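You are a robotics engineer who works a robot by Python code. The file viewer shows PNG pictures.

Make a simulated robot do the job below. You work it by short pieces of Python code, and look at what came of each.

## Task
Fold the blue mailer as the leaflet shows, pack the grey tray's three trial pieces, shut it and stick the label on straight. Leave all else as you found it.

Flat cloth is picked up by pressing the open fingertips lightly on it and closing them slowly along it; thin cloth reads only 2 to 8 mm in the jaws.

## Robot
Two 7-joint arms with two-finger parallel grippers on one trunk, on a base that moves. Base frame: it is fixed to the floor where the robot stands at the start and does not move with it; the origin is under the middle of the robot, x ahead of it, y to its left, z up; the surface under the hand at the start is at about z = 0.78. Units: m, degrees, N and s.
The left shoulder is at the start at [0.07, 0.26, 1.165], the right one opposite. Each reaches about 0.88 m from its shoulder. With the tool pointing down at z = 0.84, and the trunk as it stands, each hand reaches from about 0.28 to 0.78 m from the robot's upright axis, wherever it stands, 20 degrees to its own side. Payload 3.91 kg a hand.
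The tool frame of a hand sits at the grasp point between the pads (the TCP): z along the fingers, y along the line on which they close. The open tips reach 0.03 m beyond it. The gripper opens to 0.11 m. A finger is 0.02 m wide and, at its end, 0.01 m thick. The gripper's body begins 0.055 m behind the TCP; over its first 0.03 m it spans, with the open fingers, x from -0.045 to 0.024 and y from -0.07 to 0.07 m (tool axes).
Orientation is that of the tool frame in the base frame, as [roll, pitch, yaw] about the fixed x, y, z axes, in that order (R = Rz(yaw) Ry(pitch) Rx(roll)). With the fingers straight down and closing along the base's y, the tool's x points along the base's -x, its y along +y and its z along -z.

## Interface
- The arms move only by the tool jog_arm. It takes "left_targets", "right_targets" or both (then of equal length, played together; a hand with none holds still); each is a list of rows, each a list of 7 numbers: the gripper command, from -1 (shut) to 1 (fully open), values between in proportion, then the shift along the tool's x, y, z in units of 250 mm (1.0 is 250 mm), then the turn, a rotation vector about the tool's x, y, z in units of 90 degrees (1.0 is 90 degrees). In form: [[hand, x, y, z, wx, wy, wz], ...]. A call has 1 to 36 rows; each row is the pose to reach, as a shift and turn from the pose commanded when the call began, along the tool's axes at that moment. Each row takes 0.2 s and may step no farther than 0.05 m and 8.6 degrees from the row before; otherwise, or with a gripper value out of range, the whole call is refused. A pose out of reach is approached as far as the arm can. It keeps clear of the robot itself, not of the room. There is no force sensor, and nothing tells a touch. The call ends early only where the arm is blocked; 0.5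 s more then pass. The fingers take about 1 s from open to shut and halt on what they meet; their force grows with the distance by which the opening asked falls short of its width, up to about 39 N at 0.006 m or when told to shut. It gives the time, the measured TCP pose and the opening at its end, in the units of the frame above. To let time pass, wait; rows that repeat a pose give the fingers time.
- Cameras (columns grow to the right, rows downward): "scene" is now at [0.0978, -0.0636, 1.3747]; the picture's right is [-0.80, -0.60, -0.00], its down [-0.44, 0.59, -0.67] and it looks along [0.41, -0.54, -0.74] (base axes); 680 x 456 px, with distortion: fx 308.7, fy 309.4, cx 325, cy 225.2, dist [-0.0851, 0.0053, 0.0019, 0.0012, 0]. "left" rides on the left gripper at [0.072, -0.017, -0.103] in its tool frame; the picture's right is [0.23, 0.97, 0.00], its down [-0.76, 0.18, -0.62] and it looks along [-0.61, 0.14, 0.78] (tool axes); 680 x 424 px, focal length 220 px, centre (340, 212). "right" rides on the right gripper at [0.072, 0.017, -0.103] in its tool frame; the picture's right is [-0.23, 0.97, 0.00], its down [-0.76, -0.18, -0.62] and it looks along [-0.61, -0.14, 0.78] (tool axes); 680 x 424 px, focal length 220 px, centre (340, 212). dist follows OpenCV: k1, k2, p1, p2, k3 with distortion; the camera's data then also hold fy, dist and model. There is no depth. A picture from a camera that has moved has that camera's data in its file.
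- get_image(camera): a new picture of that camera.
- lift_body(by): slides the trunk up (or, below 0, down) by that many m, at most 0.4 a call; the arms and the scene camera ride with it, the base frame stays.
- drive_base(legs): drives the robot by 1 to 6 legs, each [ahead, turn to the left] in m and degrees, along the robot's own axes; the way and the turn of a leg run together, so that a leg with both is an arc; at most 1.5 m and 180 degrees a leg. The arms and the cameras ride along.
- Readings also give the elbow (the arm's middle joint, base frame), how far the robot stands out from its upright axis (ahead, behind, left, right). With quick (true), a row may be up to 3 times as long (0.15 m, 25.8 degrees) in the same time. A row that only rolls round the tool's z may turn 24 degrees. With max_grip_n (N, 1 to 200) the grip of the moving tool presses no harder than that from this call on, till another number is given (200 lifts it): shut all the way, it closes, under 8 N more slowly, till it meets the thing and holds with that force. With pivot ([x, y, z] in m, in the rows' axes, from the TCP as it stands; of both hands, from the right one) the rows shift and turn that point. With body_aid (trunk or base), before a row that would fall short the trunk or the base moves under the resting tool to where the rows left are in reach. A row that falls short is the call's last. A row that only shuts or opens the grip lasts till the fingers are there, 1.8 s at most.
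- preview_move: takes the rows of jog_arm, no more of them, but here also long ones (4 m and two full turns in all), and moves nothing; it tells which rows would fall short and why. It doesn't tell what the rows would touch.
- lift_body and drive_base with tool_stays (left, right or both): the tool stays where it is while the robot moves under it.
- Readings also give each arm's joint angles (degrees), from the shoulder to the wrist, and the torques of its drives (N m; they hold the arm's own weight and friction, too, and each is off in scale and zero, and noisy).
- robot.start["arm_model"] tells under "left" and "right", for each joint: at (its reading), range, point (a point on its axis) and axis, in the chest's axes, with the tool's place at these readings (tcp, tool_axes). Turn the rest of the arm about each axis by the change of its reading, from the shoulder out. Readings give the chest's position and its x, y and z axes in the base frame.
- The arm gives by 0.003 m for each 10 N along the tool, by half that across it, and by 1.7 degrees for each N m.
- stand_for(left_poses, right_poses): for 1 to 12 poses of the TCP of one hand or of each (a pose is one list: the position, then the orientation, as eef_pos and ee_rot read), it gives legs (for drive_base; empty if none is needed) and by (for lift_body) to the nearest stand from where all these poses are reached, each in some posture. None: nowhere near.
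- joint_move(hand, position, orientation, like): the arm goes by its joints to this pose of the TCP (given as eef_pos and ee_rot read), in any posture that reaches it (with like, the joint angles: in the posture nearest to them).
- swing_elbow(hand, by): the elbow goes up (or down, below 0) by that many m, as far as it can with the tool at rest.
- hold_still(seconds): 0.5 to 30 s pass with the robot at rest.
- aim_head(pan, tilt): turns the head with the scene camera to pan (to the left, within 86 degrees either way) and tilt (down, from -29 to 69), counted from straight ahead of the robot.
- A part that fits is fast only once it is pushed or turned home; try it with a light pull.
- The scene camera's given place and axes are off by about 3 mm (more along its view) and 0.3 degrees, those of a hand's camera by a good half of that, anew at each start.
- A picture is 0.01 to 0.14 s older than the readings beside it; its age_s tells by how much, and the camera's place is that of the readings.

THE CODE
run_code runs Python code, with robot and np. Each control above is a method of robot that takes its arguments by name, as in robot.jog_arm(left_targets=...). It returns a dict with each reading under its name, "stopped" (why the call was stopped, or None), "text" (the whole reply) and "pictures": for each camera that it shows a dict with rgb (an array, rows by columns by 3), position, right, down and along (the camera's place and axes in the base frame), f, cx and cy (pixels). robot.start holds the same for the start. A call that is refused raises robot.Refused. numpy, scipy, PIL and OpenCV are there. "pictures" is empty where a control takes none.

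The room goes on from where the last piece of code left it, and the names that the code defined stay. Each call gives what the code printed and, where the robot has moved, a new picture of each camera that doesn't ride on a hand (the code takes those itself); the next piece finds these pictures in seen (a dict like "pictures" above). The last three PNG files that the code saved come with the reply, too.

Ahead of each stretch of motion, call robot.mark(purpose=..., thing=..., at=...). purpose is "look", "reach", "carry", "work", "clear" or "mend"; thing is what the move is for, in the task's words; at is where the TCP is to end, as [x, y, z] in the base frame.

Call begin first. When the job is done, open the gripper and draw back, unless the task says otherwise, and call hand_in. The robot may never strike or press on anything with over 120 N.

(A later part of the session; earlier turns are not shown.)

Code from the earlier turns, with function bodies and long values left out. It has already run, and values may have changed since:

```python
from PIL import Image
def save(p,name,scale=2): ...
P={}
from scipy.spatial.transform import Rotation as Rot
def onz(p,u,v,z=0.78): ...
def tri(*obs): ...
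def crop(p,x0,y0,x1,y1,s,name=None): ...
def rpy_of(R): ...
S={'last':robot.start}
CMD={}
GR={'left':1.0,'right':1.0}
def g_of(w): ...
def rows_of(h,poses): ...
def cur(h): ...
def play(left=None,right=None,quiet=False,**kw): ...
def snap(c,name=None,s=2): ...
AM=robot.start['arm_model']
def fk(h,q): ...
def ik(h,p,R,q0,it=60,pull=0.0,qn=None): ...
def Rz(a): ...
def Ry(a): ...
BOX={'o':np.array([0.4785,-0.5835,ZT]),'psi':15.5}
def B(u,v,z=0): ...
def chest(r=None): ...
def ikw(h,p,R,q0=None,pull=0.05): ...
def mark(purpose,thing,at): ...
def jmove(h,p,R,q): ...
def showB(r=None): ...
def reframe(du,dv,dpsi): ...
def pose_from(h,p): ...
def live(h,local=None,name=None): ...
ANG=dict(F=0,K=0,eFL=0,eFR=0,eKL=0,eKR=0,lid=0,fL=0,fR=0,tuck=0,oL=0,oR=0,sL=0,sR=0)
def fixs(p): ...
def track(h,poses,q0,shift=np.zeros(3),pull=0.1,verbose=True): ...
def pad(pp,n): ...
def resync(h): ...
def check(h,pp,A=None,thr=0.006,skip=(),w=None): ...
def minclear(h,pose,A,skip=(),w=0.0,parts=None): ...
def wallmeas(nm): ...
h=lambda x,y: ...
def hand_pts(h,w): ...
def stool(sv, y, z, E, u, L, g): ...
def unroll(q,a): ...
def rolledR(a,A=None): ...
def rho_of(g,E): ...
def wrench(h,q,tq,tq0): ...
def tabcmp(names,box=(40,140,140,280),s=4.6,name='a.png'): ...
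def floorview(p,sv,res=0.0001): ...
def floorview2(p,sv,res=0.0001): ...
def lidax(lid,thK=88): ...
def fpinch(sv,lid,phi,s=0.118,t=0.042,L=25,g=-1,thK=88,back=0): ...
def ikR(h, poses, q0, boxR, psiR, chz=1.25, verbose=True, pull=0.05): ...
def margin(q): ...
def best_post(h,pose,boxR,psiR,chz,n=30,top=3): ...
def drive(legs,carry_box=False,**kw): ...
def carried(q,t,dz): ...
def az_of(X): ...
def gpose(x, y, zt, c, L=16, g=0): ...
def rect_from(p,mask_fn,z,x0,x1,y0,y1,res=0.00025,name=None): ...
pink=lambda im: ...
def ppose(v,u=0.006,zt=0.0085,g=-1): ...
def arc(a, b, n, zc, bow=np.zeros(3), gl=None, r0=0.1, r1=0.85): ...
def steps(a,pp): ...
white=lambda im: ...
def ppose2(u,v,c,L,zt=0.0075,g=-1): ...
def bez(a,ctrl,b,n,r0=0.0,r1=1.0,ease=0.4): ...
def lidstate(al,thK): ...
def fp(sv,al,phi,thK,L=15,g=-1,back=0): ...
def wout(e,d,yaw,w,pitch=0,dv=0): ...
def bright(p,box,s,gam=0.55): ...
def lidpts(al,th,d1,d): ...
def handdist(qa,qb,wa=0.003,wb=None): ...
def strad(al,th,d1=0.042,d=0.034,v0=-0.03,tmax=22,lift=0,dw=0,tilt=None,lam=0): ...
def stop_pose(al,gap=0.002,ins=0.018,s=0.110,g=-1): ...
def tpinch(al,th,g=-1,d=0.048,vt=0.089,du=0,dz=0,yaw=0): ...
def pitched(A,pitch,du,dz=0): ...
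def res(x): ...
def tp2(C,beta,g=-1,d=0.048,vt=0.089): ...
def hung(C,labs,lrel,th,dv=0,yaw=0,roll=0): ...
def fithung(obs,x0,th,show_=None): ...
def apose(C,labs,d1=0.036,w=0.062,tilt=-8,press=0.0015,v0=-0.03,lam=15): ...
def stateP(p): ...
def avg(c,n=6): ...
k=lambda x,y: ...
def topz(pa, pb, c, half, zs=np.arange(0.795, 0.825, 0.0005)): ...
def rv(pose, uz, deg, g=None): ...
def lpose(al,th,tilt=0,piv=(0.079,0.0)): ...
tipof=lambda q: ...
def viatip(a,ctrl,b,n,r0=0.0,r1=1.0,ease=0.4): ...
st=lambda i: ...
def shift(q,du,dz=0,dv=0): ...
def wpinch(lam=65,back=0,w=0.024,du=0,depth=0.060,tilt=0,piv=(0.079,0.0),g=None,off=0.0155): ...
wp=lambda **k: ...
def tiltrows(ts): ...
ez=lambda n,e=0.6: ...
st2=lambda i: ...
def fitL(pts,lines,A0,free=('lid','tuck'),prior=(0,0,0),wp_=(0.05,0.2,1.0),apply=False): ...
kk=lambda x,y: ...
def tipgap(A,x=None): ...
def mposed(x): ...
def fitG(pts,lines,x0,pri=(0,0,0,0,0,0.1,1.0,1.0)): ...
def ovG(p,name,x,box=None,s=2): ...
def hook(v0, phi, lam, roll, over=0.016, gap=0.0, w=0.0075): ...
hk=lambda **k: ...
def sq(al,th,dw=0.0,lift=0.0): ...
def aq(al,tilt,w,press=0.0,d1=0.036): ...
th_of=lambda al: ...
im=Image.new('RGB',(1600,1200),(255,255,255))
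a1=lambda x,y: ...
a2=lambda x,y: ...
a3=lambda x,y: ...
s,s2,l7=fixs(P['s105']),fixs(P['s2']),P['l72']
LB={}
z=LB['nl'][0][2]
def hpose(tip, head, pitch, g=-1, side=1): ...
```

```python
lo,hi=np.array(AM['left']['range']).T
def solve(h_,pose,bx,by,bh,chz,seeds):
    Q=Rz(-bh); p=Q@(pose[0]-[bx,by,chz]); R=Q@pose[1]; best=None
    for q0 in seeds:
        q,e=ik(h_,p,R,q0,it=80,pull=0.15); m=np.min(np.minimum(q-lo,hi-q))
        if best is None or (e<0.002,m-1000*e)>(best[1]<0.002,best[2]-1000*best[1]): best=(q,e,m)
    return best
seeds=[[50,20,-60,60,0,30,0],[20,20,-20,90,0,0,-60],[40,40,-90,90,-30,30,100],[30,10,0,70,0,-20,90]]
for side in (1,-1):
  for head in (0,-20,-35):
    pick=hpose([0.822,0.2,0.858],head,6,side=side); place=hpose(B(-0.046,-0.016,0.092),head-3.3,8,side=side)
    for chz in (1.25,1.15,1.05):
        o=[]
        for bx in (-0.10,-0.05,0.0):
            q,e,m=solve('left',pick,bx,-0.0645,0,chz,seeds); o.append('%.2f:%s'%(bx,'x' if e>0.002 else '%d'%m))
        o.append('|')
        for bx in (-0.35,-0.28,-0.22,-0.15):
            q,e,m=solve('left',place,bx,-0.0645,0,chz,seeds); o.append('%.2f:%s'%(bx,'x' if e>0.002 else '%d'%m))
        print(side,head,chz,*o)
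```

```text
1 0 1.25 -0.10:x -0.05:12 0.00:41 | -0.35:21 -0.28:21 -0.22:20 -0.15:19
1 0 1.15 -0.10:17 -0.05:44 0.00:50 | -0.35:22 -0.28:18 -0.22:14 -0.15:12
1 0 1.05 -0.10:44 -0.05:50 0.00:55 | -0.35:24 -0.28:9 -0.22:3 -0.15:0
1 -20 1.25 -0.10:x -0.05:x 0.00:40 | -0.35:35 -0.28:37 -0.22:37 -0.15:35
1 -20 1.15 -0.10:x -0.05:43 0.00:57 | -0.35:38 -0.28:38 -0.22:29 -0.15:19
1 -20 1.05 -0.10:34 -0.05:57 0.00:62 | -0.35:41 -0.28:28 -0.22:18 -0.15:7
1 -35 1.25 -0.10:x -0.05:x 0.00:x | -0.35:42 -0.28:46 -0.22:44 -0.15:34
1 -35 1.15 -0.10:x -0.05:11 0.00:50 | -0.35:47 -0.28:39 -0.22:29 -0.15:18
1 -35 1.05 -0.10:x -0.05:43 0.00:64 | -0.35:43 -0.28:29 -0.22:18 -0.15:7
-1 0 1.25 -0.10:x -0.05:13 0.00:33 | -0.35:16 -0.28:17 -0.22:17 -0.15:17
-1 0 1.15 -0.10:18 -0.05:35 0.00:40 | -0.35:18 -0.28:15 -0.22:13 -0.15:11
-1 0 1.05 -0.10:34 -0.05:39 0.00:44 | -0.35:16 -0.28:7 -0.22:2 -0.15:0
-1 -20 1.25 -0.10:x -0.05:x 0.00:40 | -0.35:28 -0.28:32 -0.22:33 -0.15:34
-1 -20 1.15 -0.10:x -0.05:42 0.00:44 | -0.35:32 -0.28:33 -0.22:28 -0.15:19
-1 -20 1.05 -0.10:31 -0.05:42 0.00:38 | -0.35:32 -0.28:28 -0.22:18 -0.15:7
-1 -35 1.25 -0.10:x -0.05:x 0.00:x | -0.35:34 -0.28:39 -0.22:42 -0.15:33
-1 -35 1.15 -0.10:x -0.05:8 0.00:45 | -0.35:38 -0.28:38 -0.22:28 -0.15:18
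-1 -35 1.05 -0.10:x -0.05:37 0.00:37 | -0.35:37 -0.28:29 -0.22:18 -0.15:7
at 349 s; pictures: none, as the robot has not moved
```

```python
Uax=Rz(BOX['psi'])@np.array([1.,0,0]); Vax=Rz(BOX['psi'])@np.array([0,1.,0])
HEAD=-15; DRV=0.22
a=cur('right'); dn=(a[0]+[0,0,-0.004],a[1],a[2])
park=(np.array([0.25,-0.27,0.985]),a[1],a[2])
RP=[dn,dn]+bez(dn,[dn[0]+[0,0,0.07],park[0]+[0.02,0.08,0]],park,9)
b=cur('left'); upL=(b[0]+0.004*Uax+[0,0,0.0]-b[1][:,2]*0.03,b[1],b[2])
preL=hpose([0.805-DRV-0.075,0.222,0.90],HEAD,6,g_of(0.030))
LP=[b,b]+[(b[0]+0.004*Uax-b[1][:,2]*0.012,b[1],b[2]),upL]+viatip(upL,[tipof(upL)+[-0.01,0.02,0.06],np.array([0.40,0.12,0.93]),np.array([0.44,0.24,0.915])],preL,16,0.0,1.0,ease=0.3)
print(steps(a,RP),steps(b,LP)); print([tuple(np.round(tipof(q)*1000).astype(int).tolist()) for q in LP])
check('left',LP,None,thr=0.035)
print(robot.preview_move(left_targets=rows_of('left',LP),right_targets=rows_of('right',pad(RP,len(LP))))['text'][:500])
o=track('left',LP[::2]+[preL],S['last']['left_joint angles'])
print(min(handdist(q,p_,0.066) for q,p_ in zip(LP,pad(RP,len(LP)))))
```

```text
(np.float64(0.032), np.float64(0.0)) (np.float64(0.027), np.float64(6.1))
[(473, -89, 839), (473, -89, 839), (475, -87, 850), (472, -83, 867), (469, -74, 882), (464, -59, 893), (458, -40, 901), (452, -18, 908), (447, 5, 912), (443, 30, 916), (440, 56, 918), (437, 82, 920), (437, 108, 920), (439, 134, 919), (443, 159, 918), (450, 182, 915), (460, 202, 912), (475, 217, 908), (493, 223, 904), (510, 222, 900)]
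  row 0 ['f+/K 1', 'f+/lid 1', 'f-/K 0', 'f-/lid 1']
  row 1 ['f+/K 1', 'f+/lid 1', 'f-/K 0', 'f-/lid 1']
  row 2 ['f+/K 5', 'f+/lid 5', 'f-/K 4', 'f-/lid 4']
  row 3 ['f+/K 16', 'f+/lid 16', 'f-/K 4', 'f-/lid 4']
  row 4 ['f+/K 31', 'f+/lid 31', 'f-/K 12', 'f-/lid 11']
  row 5 ['f-/K 22', 'f-/lid 20']
  row 6 ['f-/K 30', 'f-/lid 26']
  row 7 ['f-/lid 30']
  row 8 ['f-/lid 32', 'f-/fL 34']
  row 9 ['f-/oL 34', 'f-/iL 34']
every row is in reach
    [  64  -16  -11   18  -30  -67 -135] 0.0
    [  65  -16  -11   18  -34  -68 -133] 0.0
    [  62  -11  -14   33  -59  -68 -105] 0.0
    [ 53  -5 -10  56 -75 -66 -83] 0.0
    [ 48   7 -21  74 -76 -51 -63] 0.0
    [ 42  20 -27  88 -64 -40 -55] 0.0
    [ 33  27 -25  95 -50 -34 -56] 0.0
    [ 25  30 -20  96 -37 -27 -59] 0.0
    [ 20  29 -16  91 -26 -19 -62] 0.0
    [ 21  24 -14  83 -16 -11 -64] 0.0
    [ 22  21 -15  78 -10  -7 -65] 0.0
0.051818012436843634
at 349 s; pictures: scene
```

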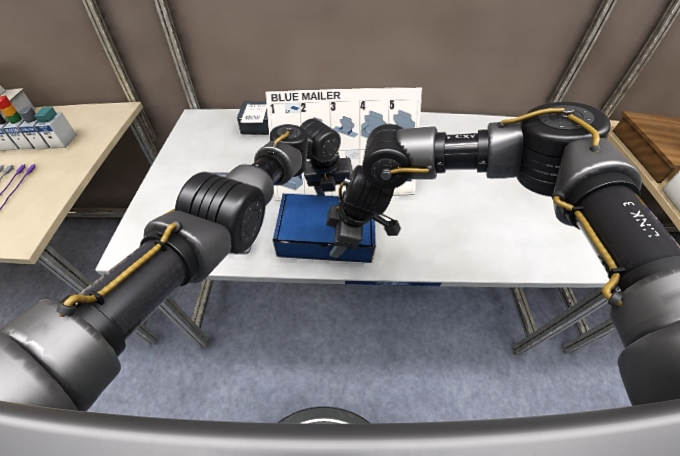

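```python
mark('work','lid of the mailer: press it home',dn[0])
r=play(right=[dn,dn],quiet=True); showB(); P['r106']=snap('right')
mark('reach','label on its dispenser',preL[0])
r=play(left=LP[2:],right=RP[2:])
P['s107']=avg('scene',8); bright(P['s107'],(255,185,395,280),10,0.8).save('c1.png')
snap('left','l107'); snap('right','r107')
```

```text
B left tcp [ 85.3 -15.1  88.1] tip [ 90.5 -21.2  59.2] errB [-0.8 -2.2  0.7] w 0.0655
  B right tcp [-72.1 -34.   99.6] tip [-67.2 -26.5  70.9] errB [-1.4 -3.1 -0.1] w 0.0638
t 351.5 stopped None
  left [0.4238, 0.0511, 0.9381] [138.1, -18.5, 28.8] w 0.0504 err mm [ -57.4 -178.6   35. ] deg [ 40.4  22.3 -36.9]
     q [38.7, -16.3, 30.4, 81.1, -83.6, -80.4, -96.1] tq [26.76, -3.88, -5.4, 5.1, 0.34, 0.83, 0.1] elb [0.0874, 0.109, 0.9848]
  right [0.2494, -0.2739, 0.9825] [-170.7, 14.6, -93.3] w 0.0637 err mm [-0.6 -3.9 -2.5] deg [-0.2 -0.3  0.3]
     q [97.4, 43.2, -104.9, 122.1, -63.1, -7.9, 82.1] tq [22.86, -1.24, 8.58, 0.93, 0.52, -0.28, -0.12] elb [0.1348, -0.5592, 1.2836]
  base [-0.2332, -0.0645, 0.4] chest [-0.23, -0.0645, 1.255] out [0.687, 0.284, 0.33, 0.571]
at 352 s; pictures: scene, c1.png, l107.png, r107.png
```

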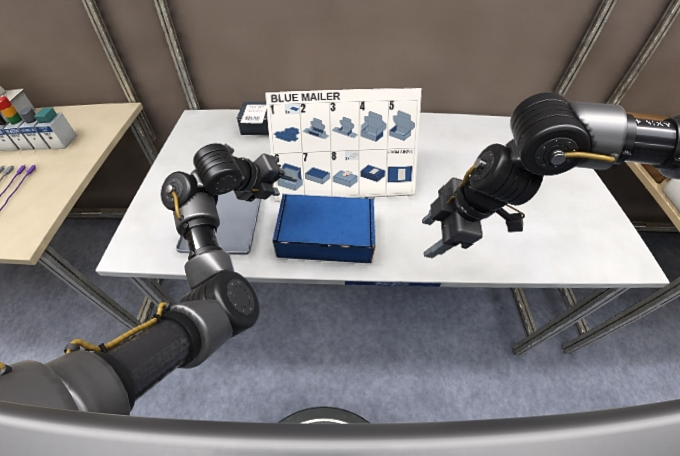

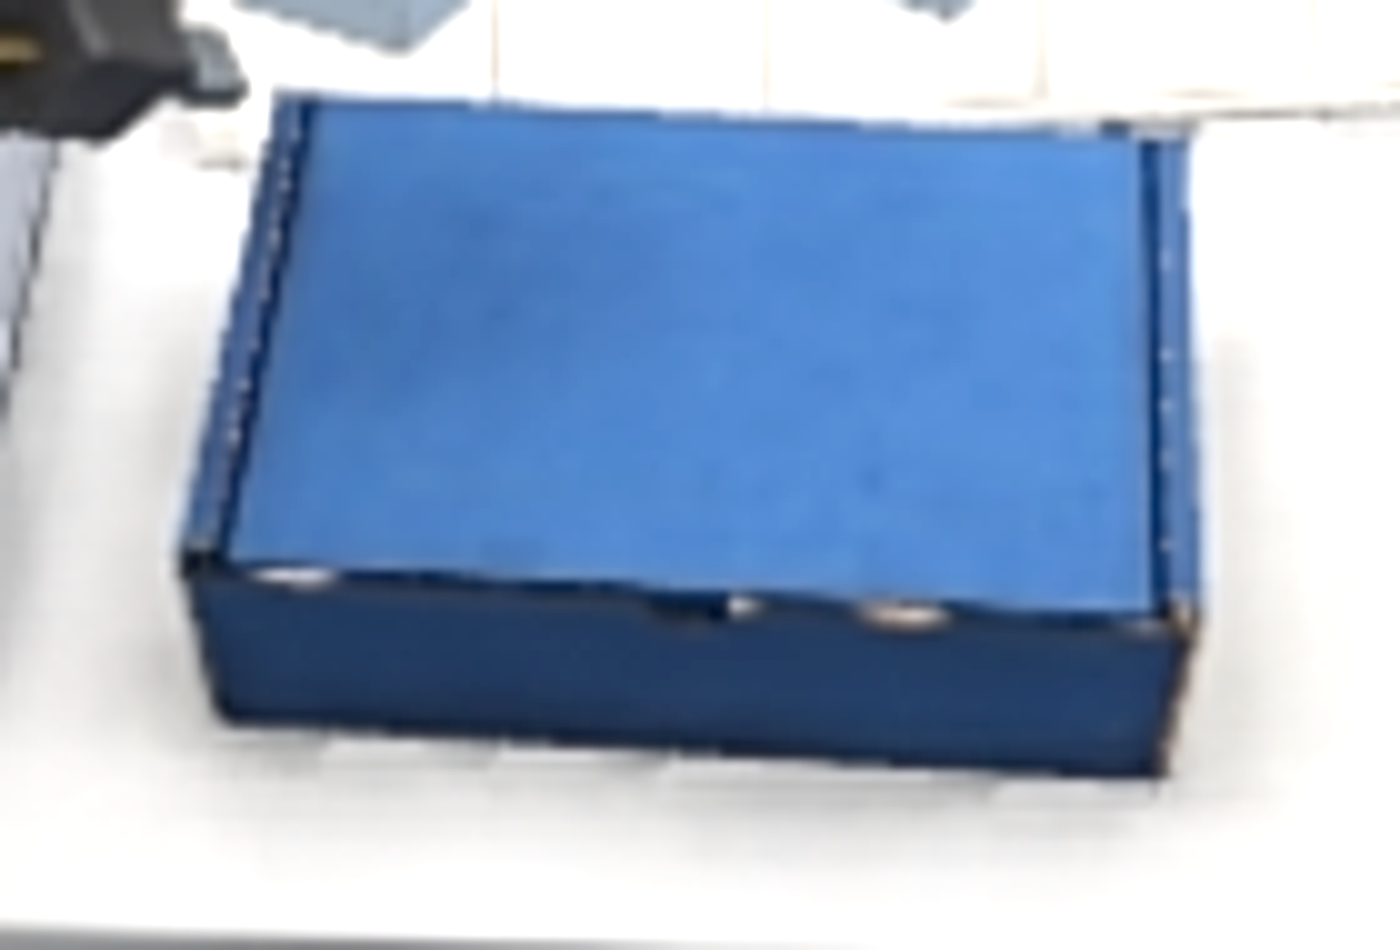

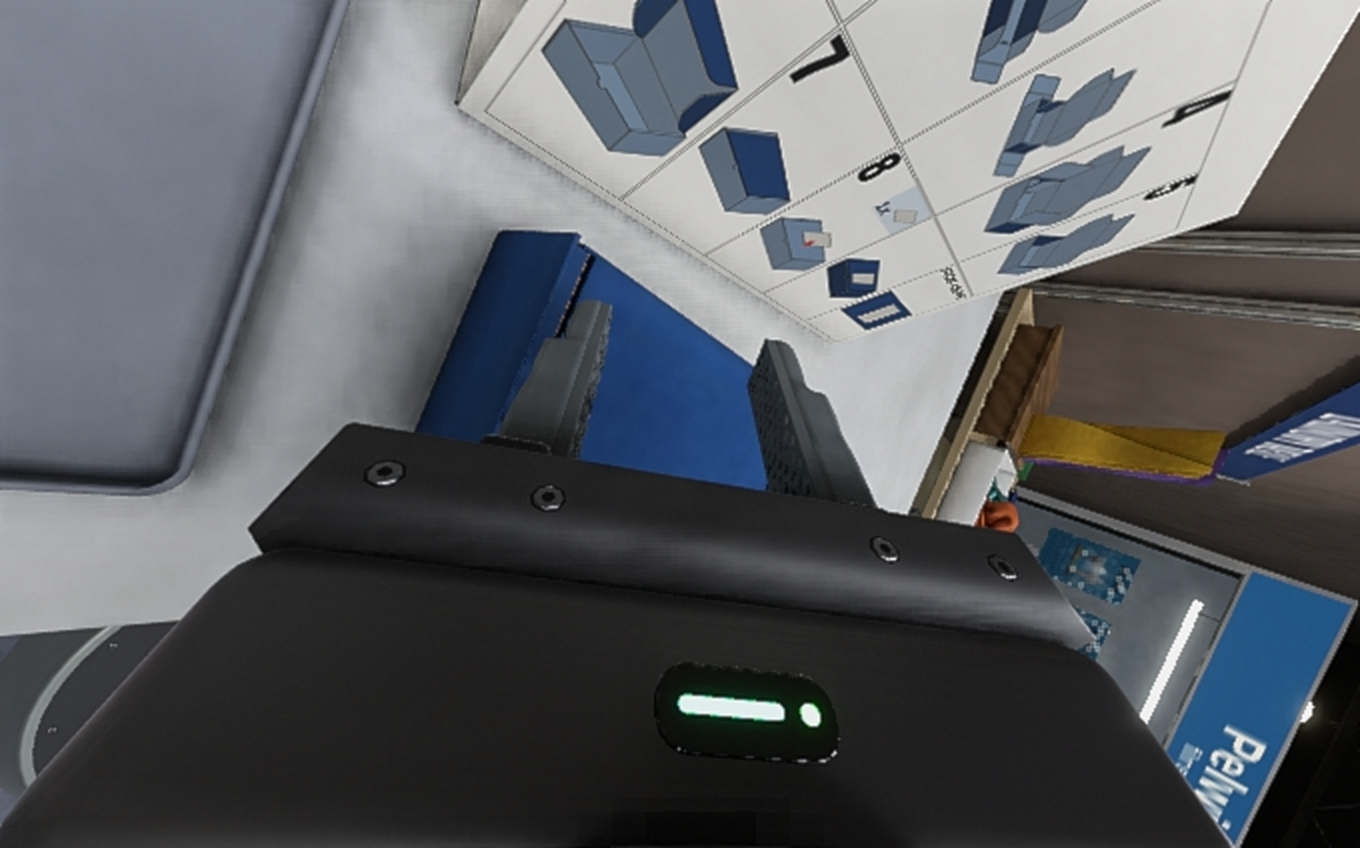

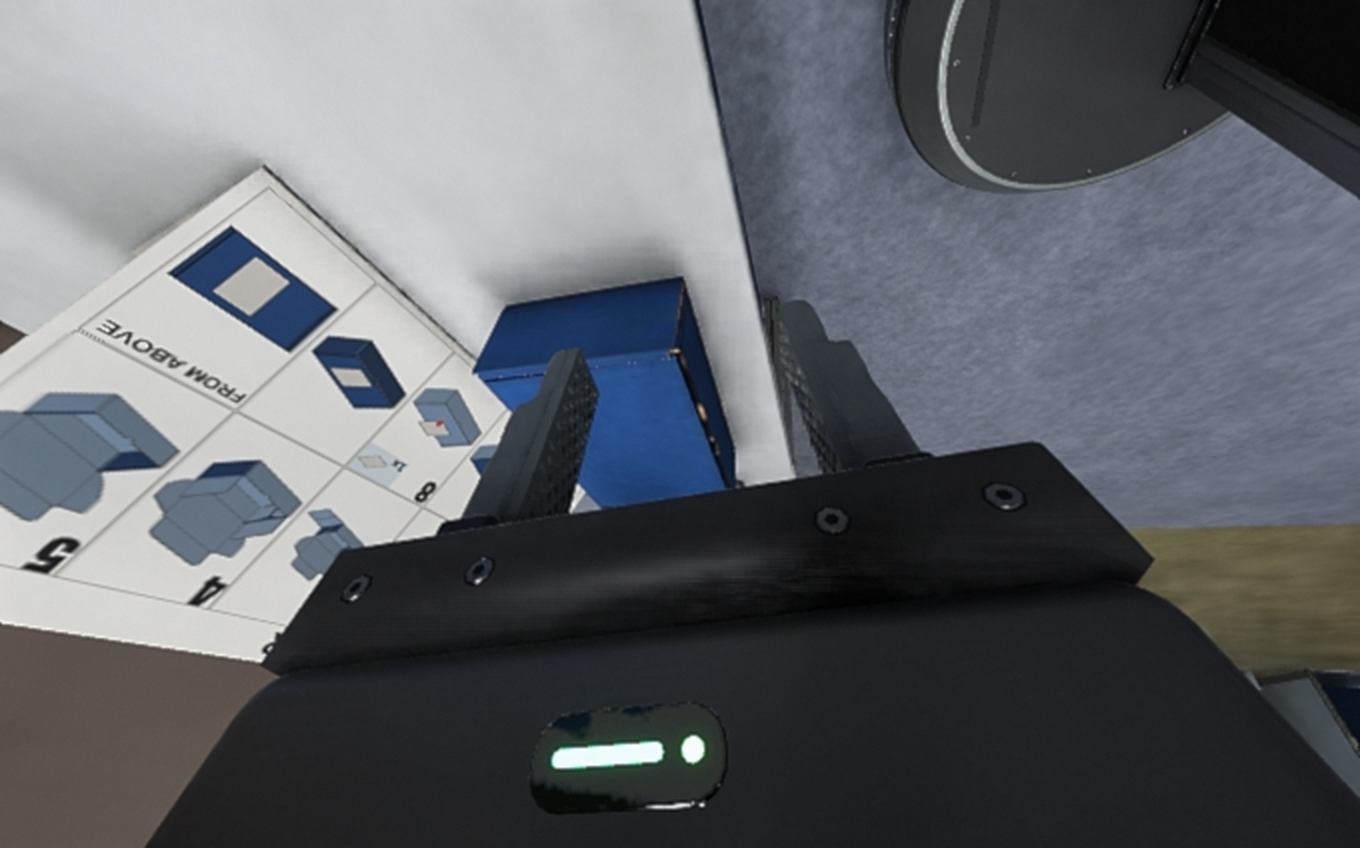

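```python
print(S['last']['text'][:1200])
x_,R_=pose_from('left',snap('left'))
d=[(np.linalg.norm(q[0]-x_),np.degrees(Rot.from_matrix(q[1]@R_.T).magnitude())) for q in LP]; i=int(np.argmin([a_[0] for a_ in d])); print(i,d[i],d[i+1])
```

```text
time_s: 351.5
left_eef_pos: [0.4238, 0.0511, 0.9381]
left_ee_rot: [138.1, -18.5, 28.8]
left_width: 0.0504
left_joint angles: [38.7, -16.3, 30.4, 81.1, -83.6, -80.4, -96.1]
left_joint torques: [26.76, -3.88, -5.4, 5.1, 0.34, 0.83, 0.1]
left_elbow: [0.0874, 0.109, 0.9848]
left hand out of reach, approached as far as the arm can: row 9 (row 9: the arm would meet the robot's body; short by 0.018 m and 4.0 degrees)
right_eef_pos: [0.2494, -0.2739, 0.9825]
right_ee_rot: [-170.7, 14.6, -93.3]
right_width: 0.0637
right_joint angles: [97.4, 43.2, -104.9, 122.1, -63.1, -7.9, 82.1]
right_joint torques: [22.86, -1.24, 8.58, 0.93, 0.52, -0.28, -0.12]
right_elbow: [0.1348, -0.5592, 1.2836]
left joints allow a turn about the tool's z of: [20.0, 0.0]
right joints allow a turn about the tool's z of: [90.0, -250.0]
trunk travel left (down, up): [-0.764, 0.176]
robot x, y, heading: [-0.2332, -0.0645, 0.4]
stands out: [0.687, 0.284, 0.33, 0.571]
chest position: [-0.23, -0.0645, 1.255]
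chest axes: [[1.0, 0.0095, -0.0004], [-0.0095, 1.0, 0.0007], [0.0004, -0.0007, 1.0]]
head pan, tilt: [0.0, 52.0]
9 (np.float64(0.010325566959324035), np.float64(1.9123381057985325)) (np.float64(0.016638658497145267), np.float64(4.243046688500335))
at 352 s; pictures: none, as the robot has not moved
```

```python
CMD['left']=(x_,R_); GR['left']=g_of(0.0504)
q0=np.array(S['last']['left_joint angles']); c_,Rch=chest()
for seed in ([22,21,-15,78,-10,-7,-65],[28,26,-35,78,-5,5,-55]):
    q1,e=ikw('left',preL[0],preL[1],seed,pull=0.0); print(np.round(q1),e)
    for t in np.linspace(0,1,9):
        p,R,pts,_=fk('left',q0+(q1-q0)*t); pw,Rw=c_+Rch@p,Rch@R
        print('  ',np.round(pw+0.03*Rw[:,2],3),'elb',np.round(c_+Rch@pts[3],2),[round(v*1000) if isinstance(v,float) else v for v in minclear('left',(pw,Rw,0),None,w=0.05)])
for n in (10,):
    a=cur('left'); pp=viatip(a,[tipof(a)+[0,0.08,0.0],np.array([0.45,0.235,0.91])],preL,n,0.0,1.0,ease=0.3); print(steps(a,pp))
    print(robot.preview_move(left_targets=rows_of('left',pp))['text'][:500])
```

```text
[ 21.  21. -15.  78. -10.  -7. -65.] 7.34825788721245e-05
   [0.442 0.037 0.917] elb [0.09 0.11 0.98] [35, 'f-/oL']
   [0.458 0.049 0.916] elb [0.08 0.14 0.97] [35, 'f-/oL']
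   [0.475 0.066 0.914] elb [0.07 0.16 0.96] [38, 'f-/oL']
   [0.492 0.086 0.911] elb [0.06 0.19 0.95] [48, 'f-/oL']
   [0.505 0.109 0.908] elb [0.05 0.22 0.94] [66, 'f+/leaflet']
   [0.515 0.136 0.904] elb [0.04 0.25 0.94] [67, 'f-/leaflet']
   [0.52  0.165 0.901] elb [0.02 0.27 0.93] [82, 'f-/leaflet']
   [0.519 0.194 0.9  ] elb [0.01 0.3  0.93] [81, 'body/table']
   [0.51  0.222 0.9  ] elb [-0.01  0.33  0.93] [71, 'body/table']
[ 24.  28. -30.  78.   1.  -6. -54.] 1.1236564218271638e-06
   [0.442 0.037 0.917] elb [0.09 0.11 0.98] [35, 'f-/oL']
   [0.463 0.052 0.921] elb [0.09 0.14 0.97] [40, 'f-/oL']
   [0.484 0.069 0.922] elb [0.08 0.17 0.96] [47, 'f-/oL']
   [0.503 0.089 0.921] elb [0.07 0.21 0.96] [58, 'f-/oL']
   [0.518 0.113 0.917] elb [0.06 0.24 0.95] [61, 'f+/leaflet']
   [0.528 0.138 0.912] elb [0.05 0.27 0.95] [64, 'f+/leaflet']
   [0.53  0.166 0.908] elb [0.03 0.3  0.95] [80, 'f-/leaflet']
   [0.525 0.195 0.903] elb [0.02 0.33 0.95] [84, 'body/table']
   [0.51  0.222 0.9  ] elb [0.   0.36 0.96] [71, 'body/table']
(np.float64(0.024), np.float64(5.9))
every row is in reach
at 352 s; pictures: scene
```

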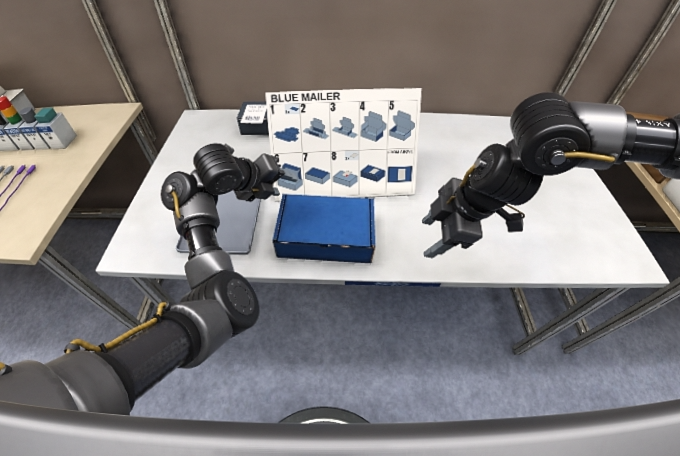

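```python
mark('reach','label on its dispenser',preL[0]+[DRV,0,0])
r=jmove('left',preL[0],preL[1],q1)
ok=np.linalg.norm(np.array(r['left_eef_pos'])-preL[0])<0.01 and not r['stopped']
print(ok, r['left_elbow'])
if ok:
    r=drive([[DRV,0]])
    resync('left'); resync('right')
    P['s108']=avg('scene',8); P['l108']=avg('left'); save(P['l108'],'l108.png')
```

```text
t 354.0 stopped None
  left [0.4801, 0.2305, 0.9039] [95.9, -0.1, 74.9] w 0.0504 err mm [-1.1  0.8  0.8] deg [ 0.1 -0.1 -0.1]
     q [24.6, 27.9, -30.3, 78.0, 0.9, -6.0, -54.5] tq [22.56, 8.49, 6.52, 6.62, 0.98, 1.21, 0.05] elb [-0.0019, 0.3619, 0.9558]
  right [0.2491, -0.2732, 0.9826] [-170.7, 14.5, -93.3] w 0.0637 err mm [-0.9 -3.2 -2.4] deg [-0.3 -0.3  0.3]
     q [97.4, 43.1, -104.9, 122.1, -63.1, -7.9, 82.1] tq [22.0, -2.18, 8.86, 0.32, 0.55, -0.34, -0.02] elb [0.1389, -0.5571, 1.2862]
  base [-0.2332, -0.0645, 0.4] chest [-0.2325, -0.0626, 1.2536] out [0.751, 0.284, 0.503, 0.57]
True [-0.0019, 0.3619, 0.9558]
t 356.1 stopped None
  left [0.7049, 0.2359, 0.9016] [96.0, -0.1, 75.3] w 0.0504 err mm [ 1.4 -2.1 -1.5] deg [ 0.1 -0.  -0.2]
     q [24.7, 27.8, -30.2, 77.8, 0.9, -6.0, -54.6] tq [22.76, 8.99, 6.76, 6.24, 1.0, 1.41, 0.08] elb [0.2226, 0.3645, 0.9551]
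  right [0.4741, -0.2692, 0.9827] [-170.7, 14.5, -93.0] w 0.0637 err mm [-2.6 -5.5 -2.3] deg [-0.3 -0.3  0.1]
     q [97.4, 43.1, -104.9, 122.1, -63.1, -7.9, 82.1] tq [21.91, -0.84, 8.55, 0.28, 0.57, -0.2, -0.19] elb [0.3642, -0.5508, 1.2848]
  base [-0.0083, -0.0624, 0.9] chest [-0.0079, -0.0602, 1.2546] out [0.752, 0.284, 0.503, 0.57]
at 356 s; pictures: scene, l108.png
```

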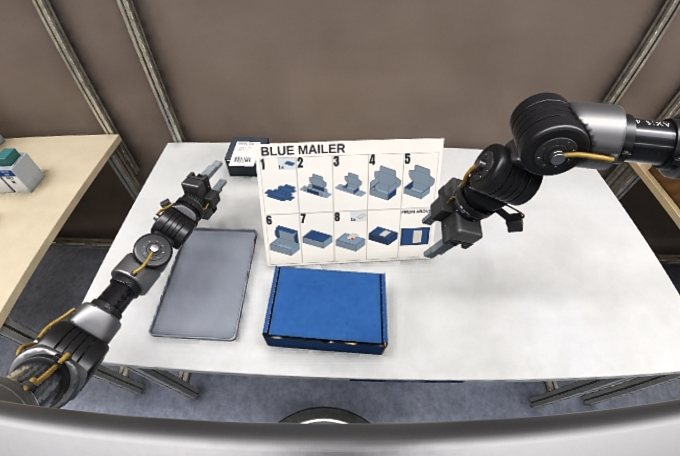

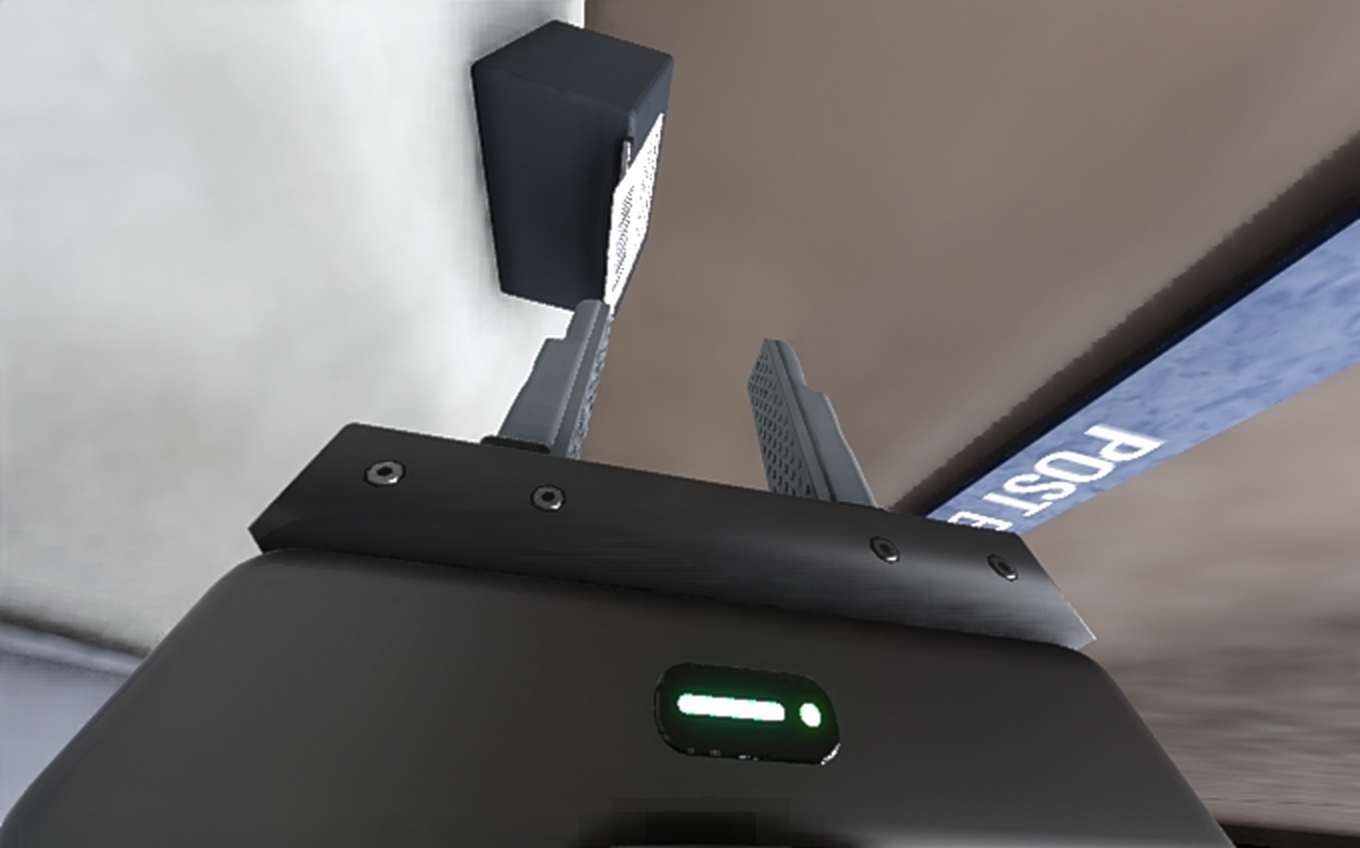

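```python
l=P['l108']; s=fixs(P['s108'])
im=Image.new('RGB',(1700,1280),(255,255,255))
im.paste(crop(l,270,0,370,170,7.5),(0,0)); im.paste(crop(s,205,130,275,190,13),(770,0)); im.save('c1.png')
print(np.round(l['position'],4),CMD['left'][0],rpy_of(CMD['left'][1]))
```

```text
[0.621  0.3337 0.8953] [0.7032523  0.23759122 0.90150491] [95.90654173 -0.10032945 75.25603951]
at 356 s; pictures: c1.png
```

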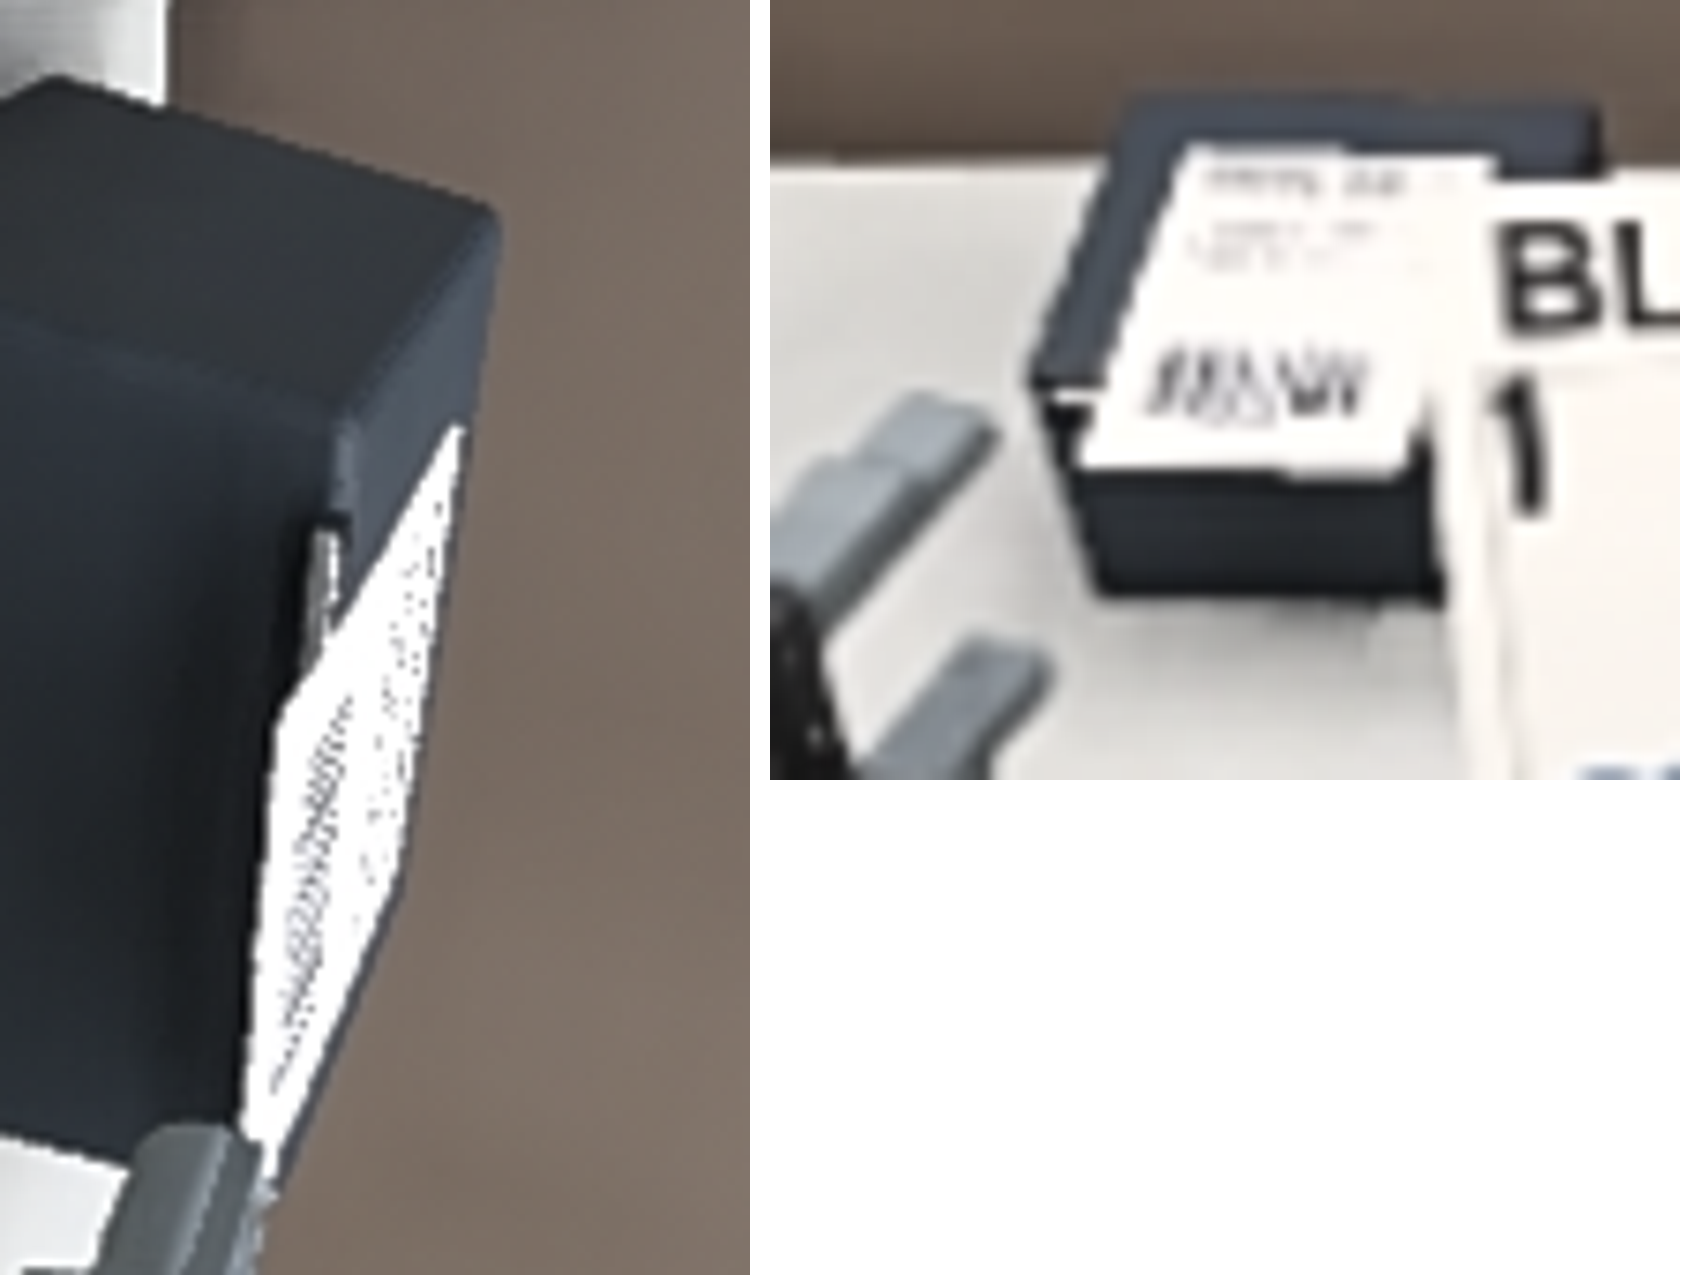

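```python
b1=lambda x,y:(270+x/7.5-0.5,y/7.5-0.5); b2=lambda x,y:(205+(x-770)/13-0.5,130+y/13-0.5)
for nm,ql,qs in (('nl',(277,716),(1076,470)),('fl',(460,420),(1185,146)),('fr',(397,875),(1497,155)),('bar_l',(322,525),(1055,398))):
    X,res=tri((l,*b1(*ql)),(s,*b2(*qs))); print(nm,np.round(X,4),np.round(res,1).tolist())
for z in (0.856,0.858,0.860):
    print(z,[np.round(onz(s,*b2(*q),z),4).tolist() for q in ((1076,470),(1402,476),(1497,155),(1185,146))], [np.round(onz(l,*b1(*q),z),4).tolist() for q in ((277,716),(241,1115),(460,420))])
print('block bottom',onz(l,*h(472,67),0.78),onz(l,*h(501,291),0.78),onz(s,*b2(1097,598),0.78))
```

```text
nl [0.8114 0.2367 0.8536] [[-0.7, 0.4], [-0.2, -0.2]]
fl [0.9275 0.2333 0.8556] [[0.6, -0.4], [0.2, 0.2]]
fr [0.9247 0.1556 0.8554] [[-0.1, 0.1], [-0.0, -0.1]]
bar_l [0.8378 0.2476 0.852 ] [[-0.2, 0.1], [-0.0, -0.0]]
0.856 [[0.8078, 0.2349, 0.856], [0.8056, 0.1593, 0.856], [0.9237, 0.1553, 0.856], [0.928, 0.2339, 0.856]] [[0.8029, 0.2415, 0.856], [0.7988, 0.1906, 0.856], [0.9198, 0.2353, 0.856]]
0.858 [[0.8055, 0.2339, 0.858], [0.8033, 0.1585, 0.858], [0.921, 0.1546, 0.858], [0.9253, 0.2329, 0.858]] [[0.7936, 0.2462, 0.858], [0.7897, 0.1979, 0.858], [0.9046, 0.2403, 0.858]]
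0.86 [[0.8032, 0.233, 0.86], [0.8011, 0.1578, 0.86], [0.9184, 0.1539, 0.86], [0.9226, 0.2319, 0.86]] [[0.7844, 0.2509, 0.86], [0.7807, 0.2052, 0.86], [0.8894, 0.2453, 0.86]]
block bottom [0.84759079 0.25503219 0.78      ] [0.84265007 0.13883053 0.78      ] [0.84706017 0.25660846 0.78      ]
at 356 s; pictures: none, as the robot has not moved
```

```python
LH_=-1.7; PIT=7; REL=-13.5
def lgrip(tip,lh,pit,g): 
    R=Rz(lh)@Ry(pit)@hpose([0,0,0],REL,0)[1]; return np.asarray(tip,float)-0.03*R[:,2],R,g
tipG=np.array([0.8255,0.1975,0.856]); G=lgrip(tipG,LH_,PIT,g_of(0.022)); print(np.round(G[1][:,2],3),np.round(G[1][:,1],3))
a=cur('left')
pp=viatip(a,[tipG-0.065*G[1][:,2]+[0,0,0.008],tipG-0.035*G[1][:,2]],G,7,0.0,0.6,ease=0.6)
print(steps(a,pp),[tuple(np.round(tipof(q)*1000).astype(int).tolist()) for q in pp])
X=np.vstack(list(hand_pts('left',0.022).values()))@G[1].T+G[0]; print('lowest over tray',X[X[:,0]<0.63][:,2].min(),'lowest',X[:,2].min(),'min y',X[:,1].min())
t=robot.preview_move(left_targets=rows_of('left',pp+[(G[0]+[0,0,0.05],G[1],-1)]))['text']; print(t[:400])
if t.startswith('every'):
    mark('reach','label on its dispenser',G[0])
    r=play(left=pp); live('left',name='l109'); P['s109']=avg('scene',8)
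    im=Image.new('RGB',(1700,1000),(255,255,255)); im.paste(crop(P['l109'],290,0,410,200,5),(0,0)); im.paste(crop(P['s109'],205,130,275,190,13),(770,0)); im.save('c1.png')
```

```text
[ 0.958 -0.262 -0.119] [ 0.122 -0.004  0.993]
(np.float64(0.02), np.float64(0.5)) [(739, 227, 893), (751, 221, 884), (766, 215, 874), (784, 209, 866), (801, 204, 861), (816, 200, 857), (826, 198, 856)]
lowest over tray 0.8245027816288749 lowest 0.8078222043260563 min y 0.17926354024447336
every row is in reach
t 358.2 stopped None
  left [0.7976, 0.2031, 0.8597] [96.8, 1.5, 75.0] w 0.0216 err mm [ 0.8 -2.3  0.1] deg [ 0.1 -0.   0.1]
     q [42.7, 13.4, -34.2, 37.0, -0.6, 12.6, -56.9] tq [28.23, 3.61, 2.95, 6.51, 0.88, 1.1, 0.16] elb [0.3266, 0.2763, 0.9985]
  right [0.4739, -0.2684, 0.9833] [-170.6, 14.5, -93.0] w 0.0637 err mm [-1.2  1.5 -0.6] deg [ 0.  -0.1  0.1]
     q [97.4, 43.1, -104.9, 122.1, -63.1, -7.9, 82.1] tq [21.7, -0.9, 8.49, 0.44, 0.61, -0.35, -0.12] elb [0.3642, -0.5508, 1.2848]
  base [-0.0084, -0.0624, 0.9] chest [-0.0093, -0.0608, 1.2544] out [0.844, 0.284, 0.404, 0.57]
  live left tcp [394.3 295.   81.6] err [ 0.5 -1.9  2. ] [ 0.1 -0.1  0. ]
at 358 s; pictures: scene, l109.png, c1.png
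```

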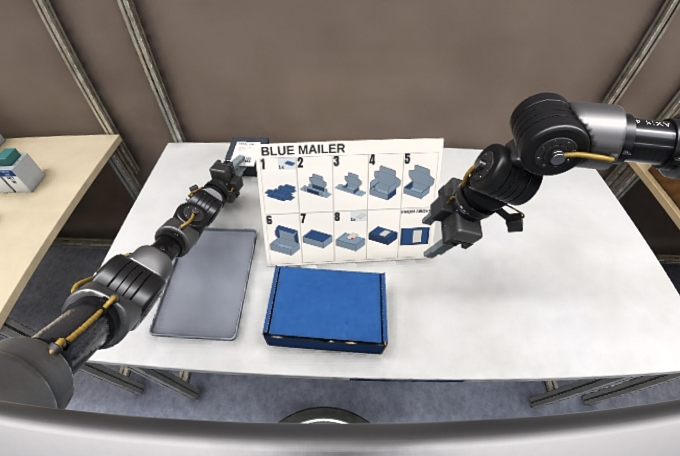

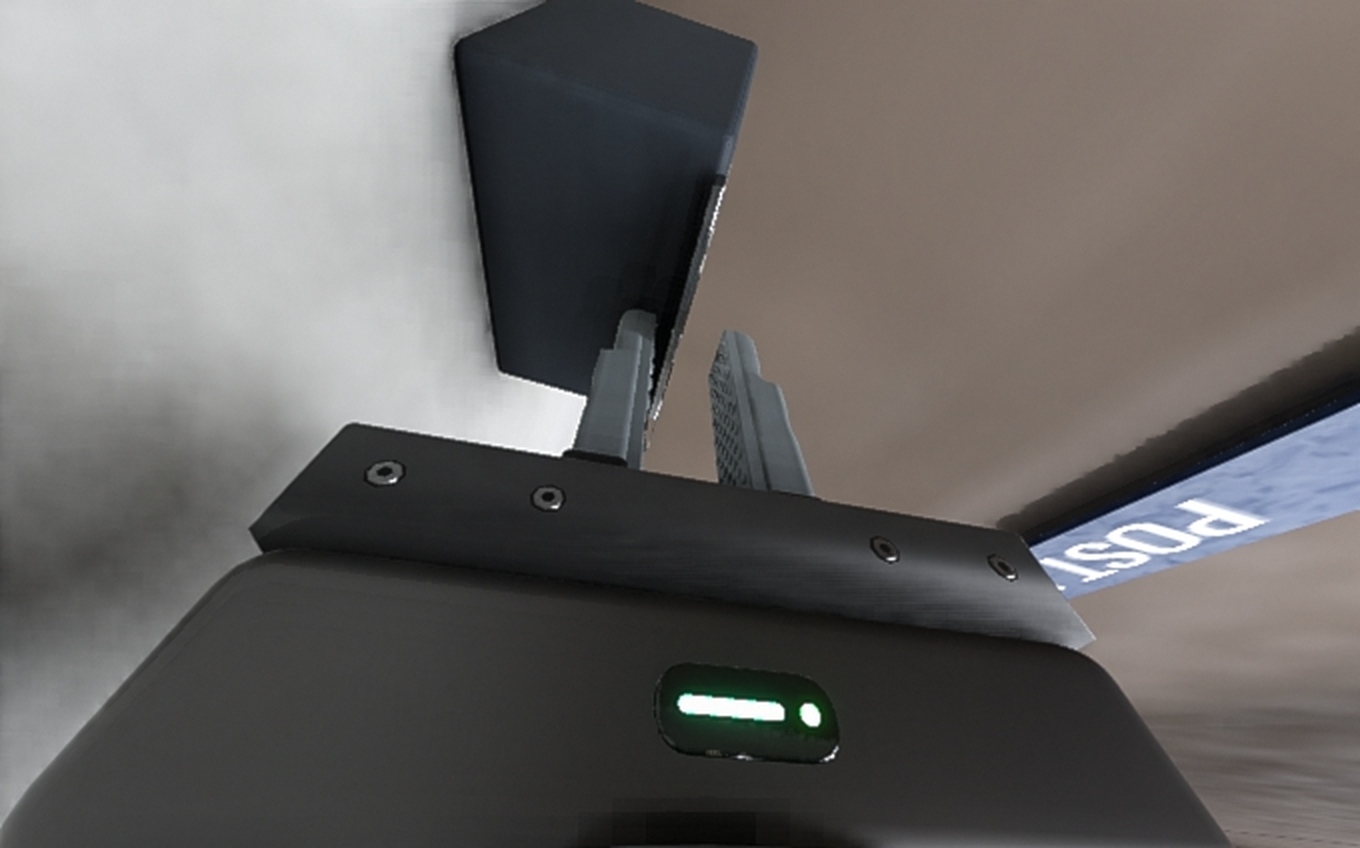

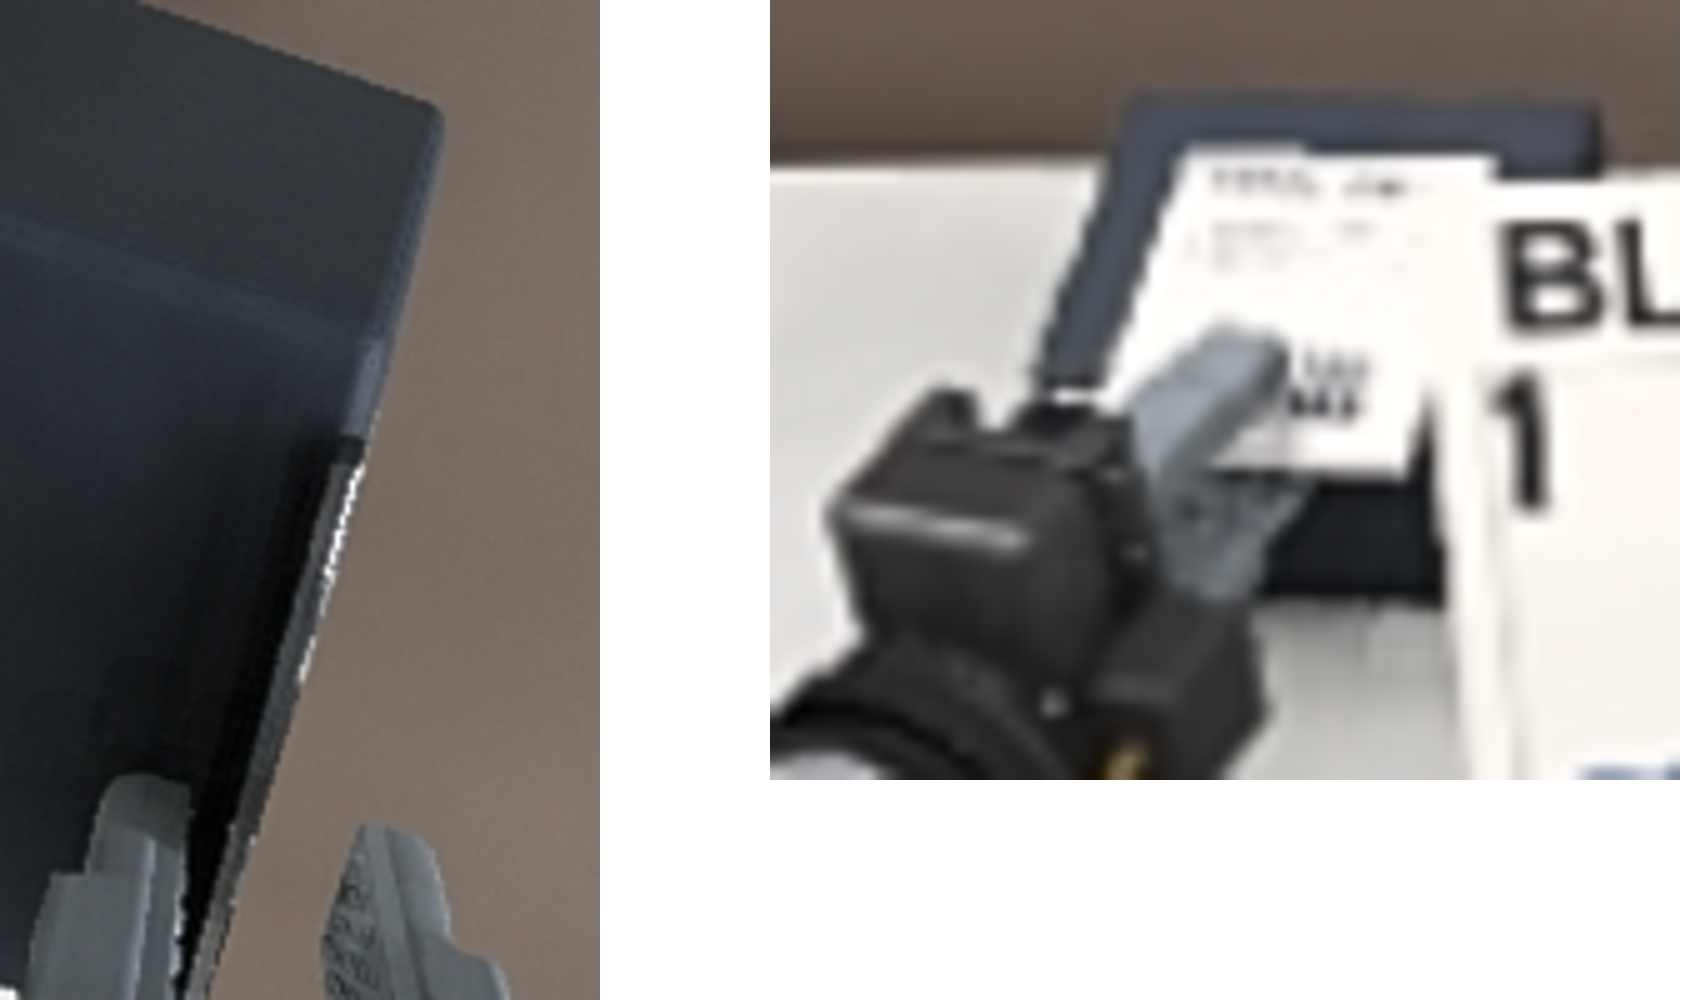

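```python
q=(G[0]+[0,0,-0.002],G[1],-1)
r=play(left=[(q[0],q[1],g_of(0.012)),q,q]); live('left',name='l110'); P['s110']=avg('scene',8)
im=Image.new('RGB',(1700,1000),(255,255,255)); im.paste(crop(P['l110'],290,0,410,200,5),(0,0)); im.paste(crop(P['s110'],205,130,275,190,13),(770,0)); im.save('c1.png')
```

```text
t 359.1 stopped None
  left [0.7973, 0.2035, 0.8596] [96.4, 1.4, 75.0] w 0.0 err mm [ 0.5 -1.9  2. ] deg [ 0.1 -0.5  0.1]
     q [42.7, 13.3, -34.2, 36.5, -0.4, 13.4, -57.1] tq [26.0, 3.01, 2.19, 4.31, 0.55, 0.41, 0.17] elb [0.3266, 0.2763, 0.9985]
  right [0.4737, -0.2687, 0.9833] [-170.6, 14.5, -93.0] w 0.0637 err mm [-1.4  1.2 -0.6] deg [ 0.  -0.1  0.1]
     q [97.4, 43.1, -104.9, 122.0, -63.1, -7.9, 82.1] tq [21.56, -1.22, 8.97, 0.69, 0.6, -0.33, -0.11] elb [0.3642, -0.5508, 1.2848]
  base [-0.0084, -0.0624, 0.9] chest [-0.0095, -0.0611, 1.2544] out [0.842, 0.284, 0.403, 0.57]
  live left tcp [392.8 296.2  80.9] err [-0.9 -0.7  3.4] [ 0.2 -0.7 -0.1]
at 359 s; pictures: scene, l110.png, c1.png
```

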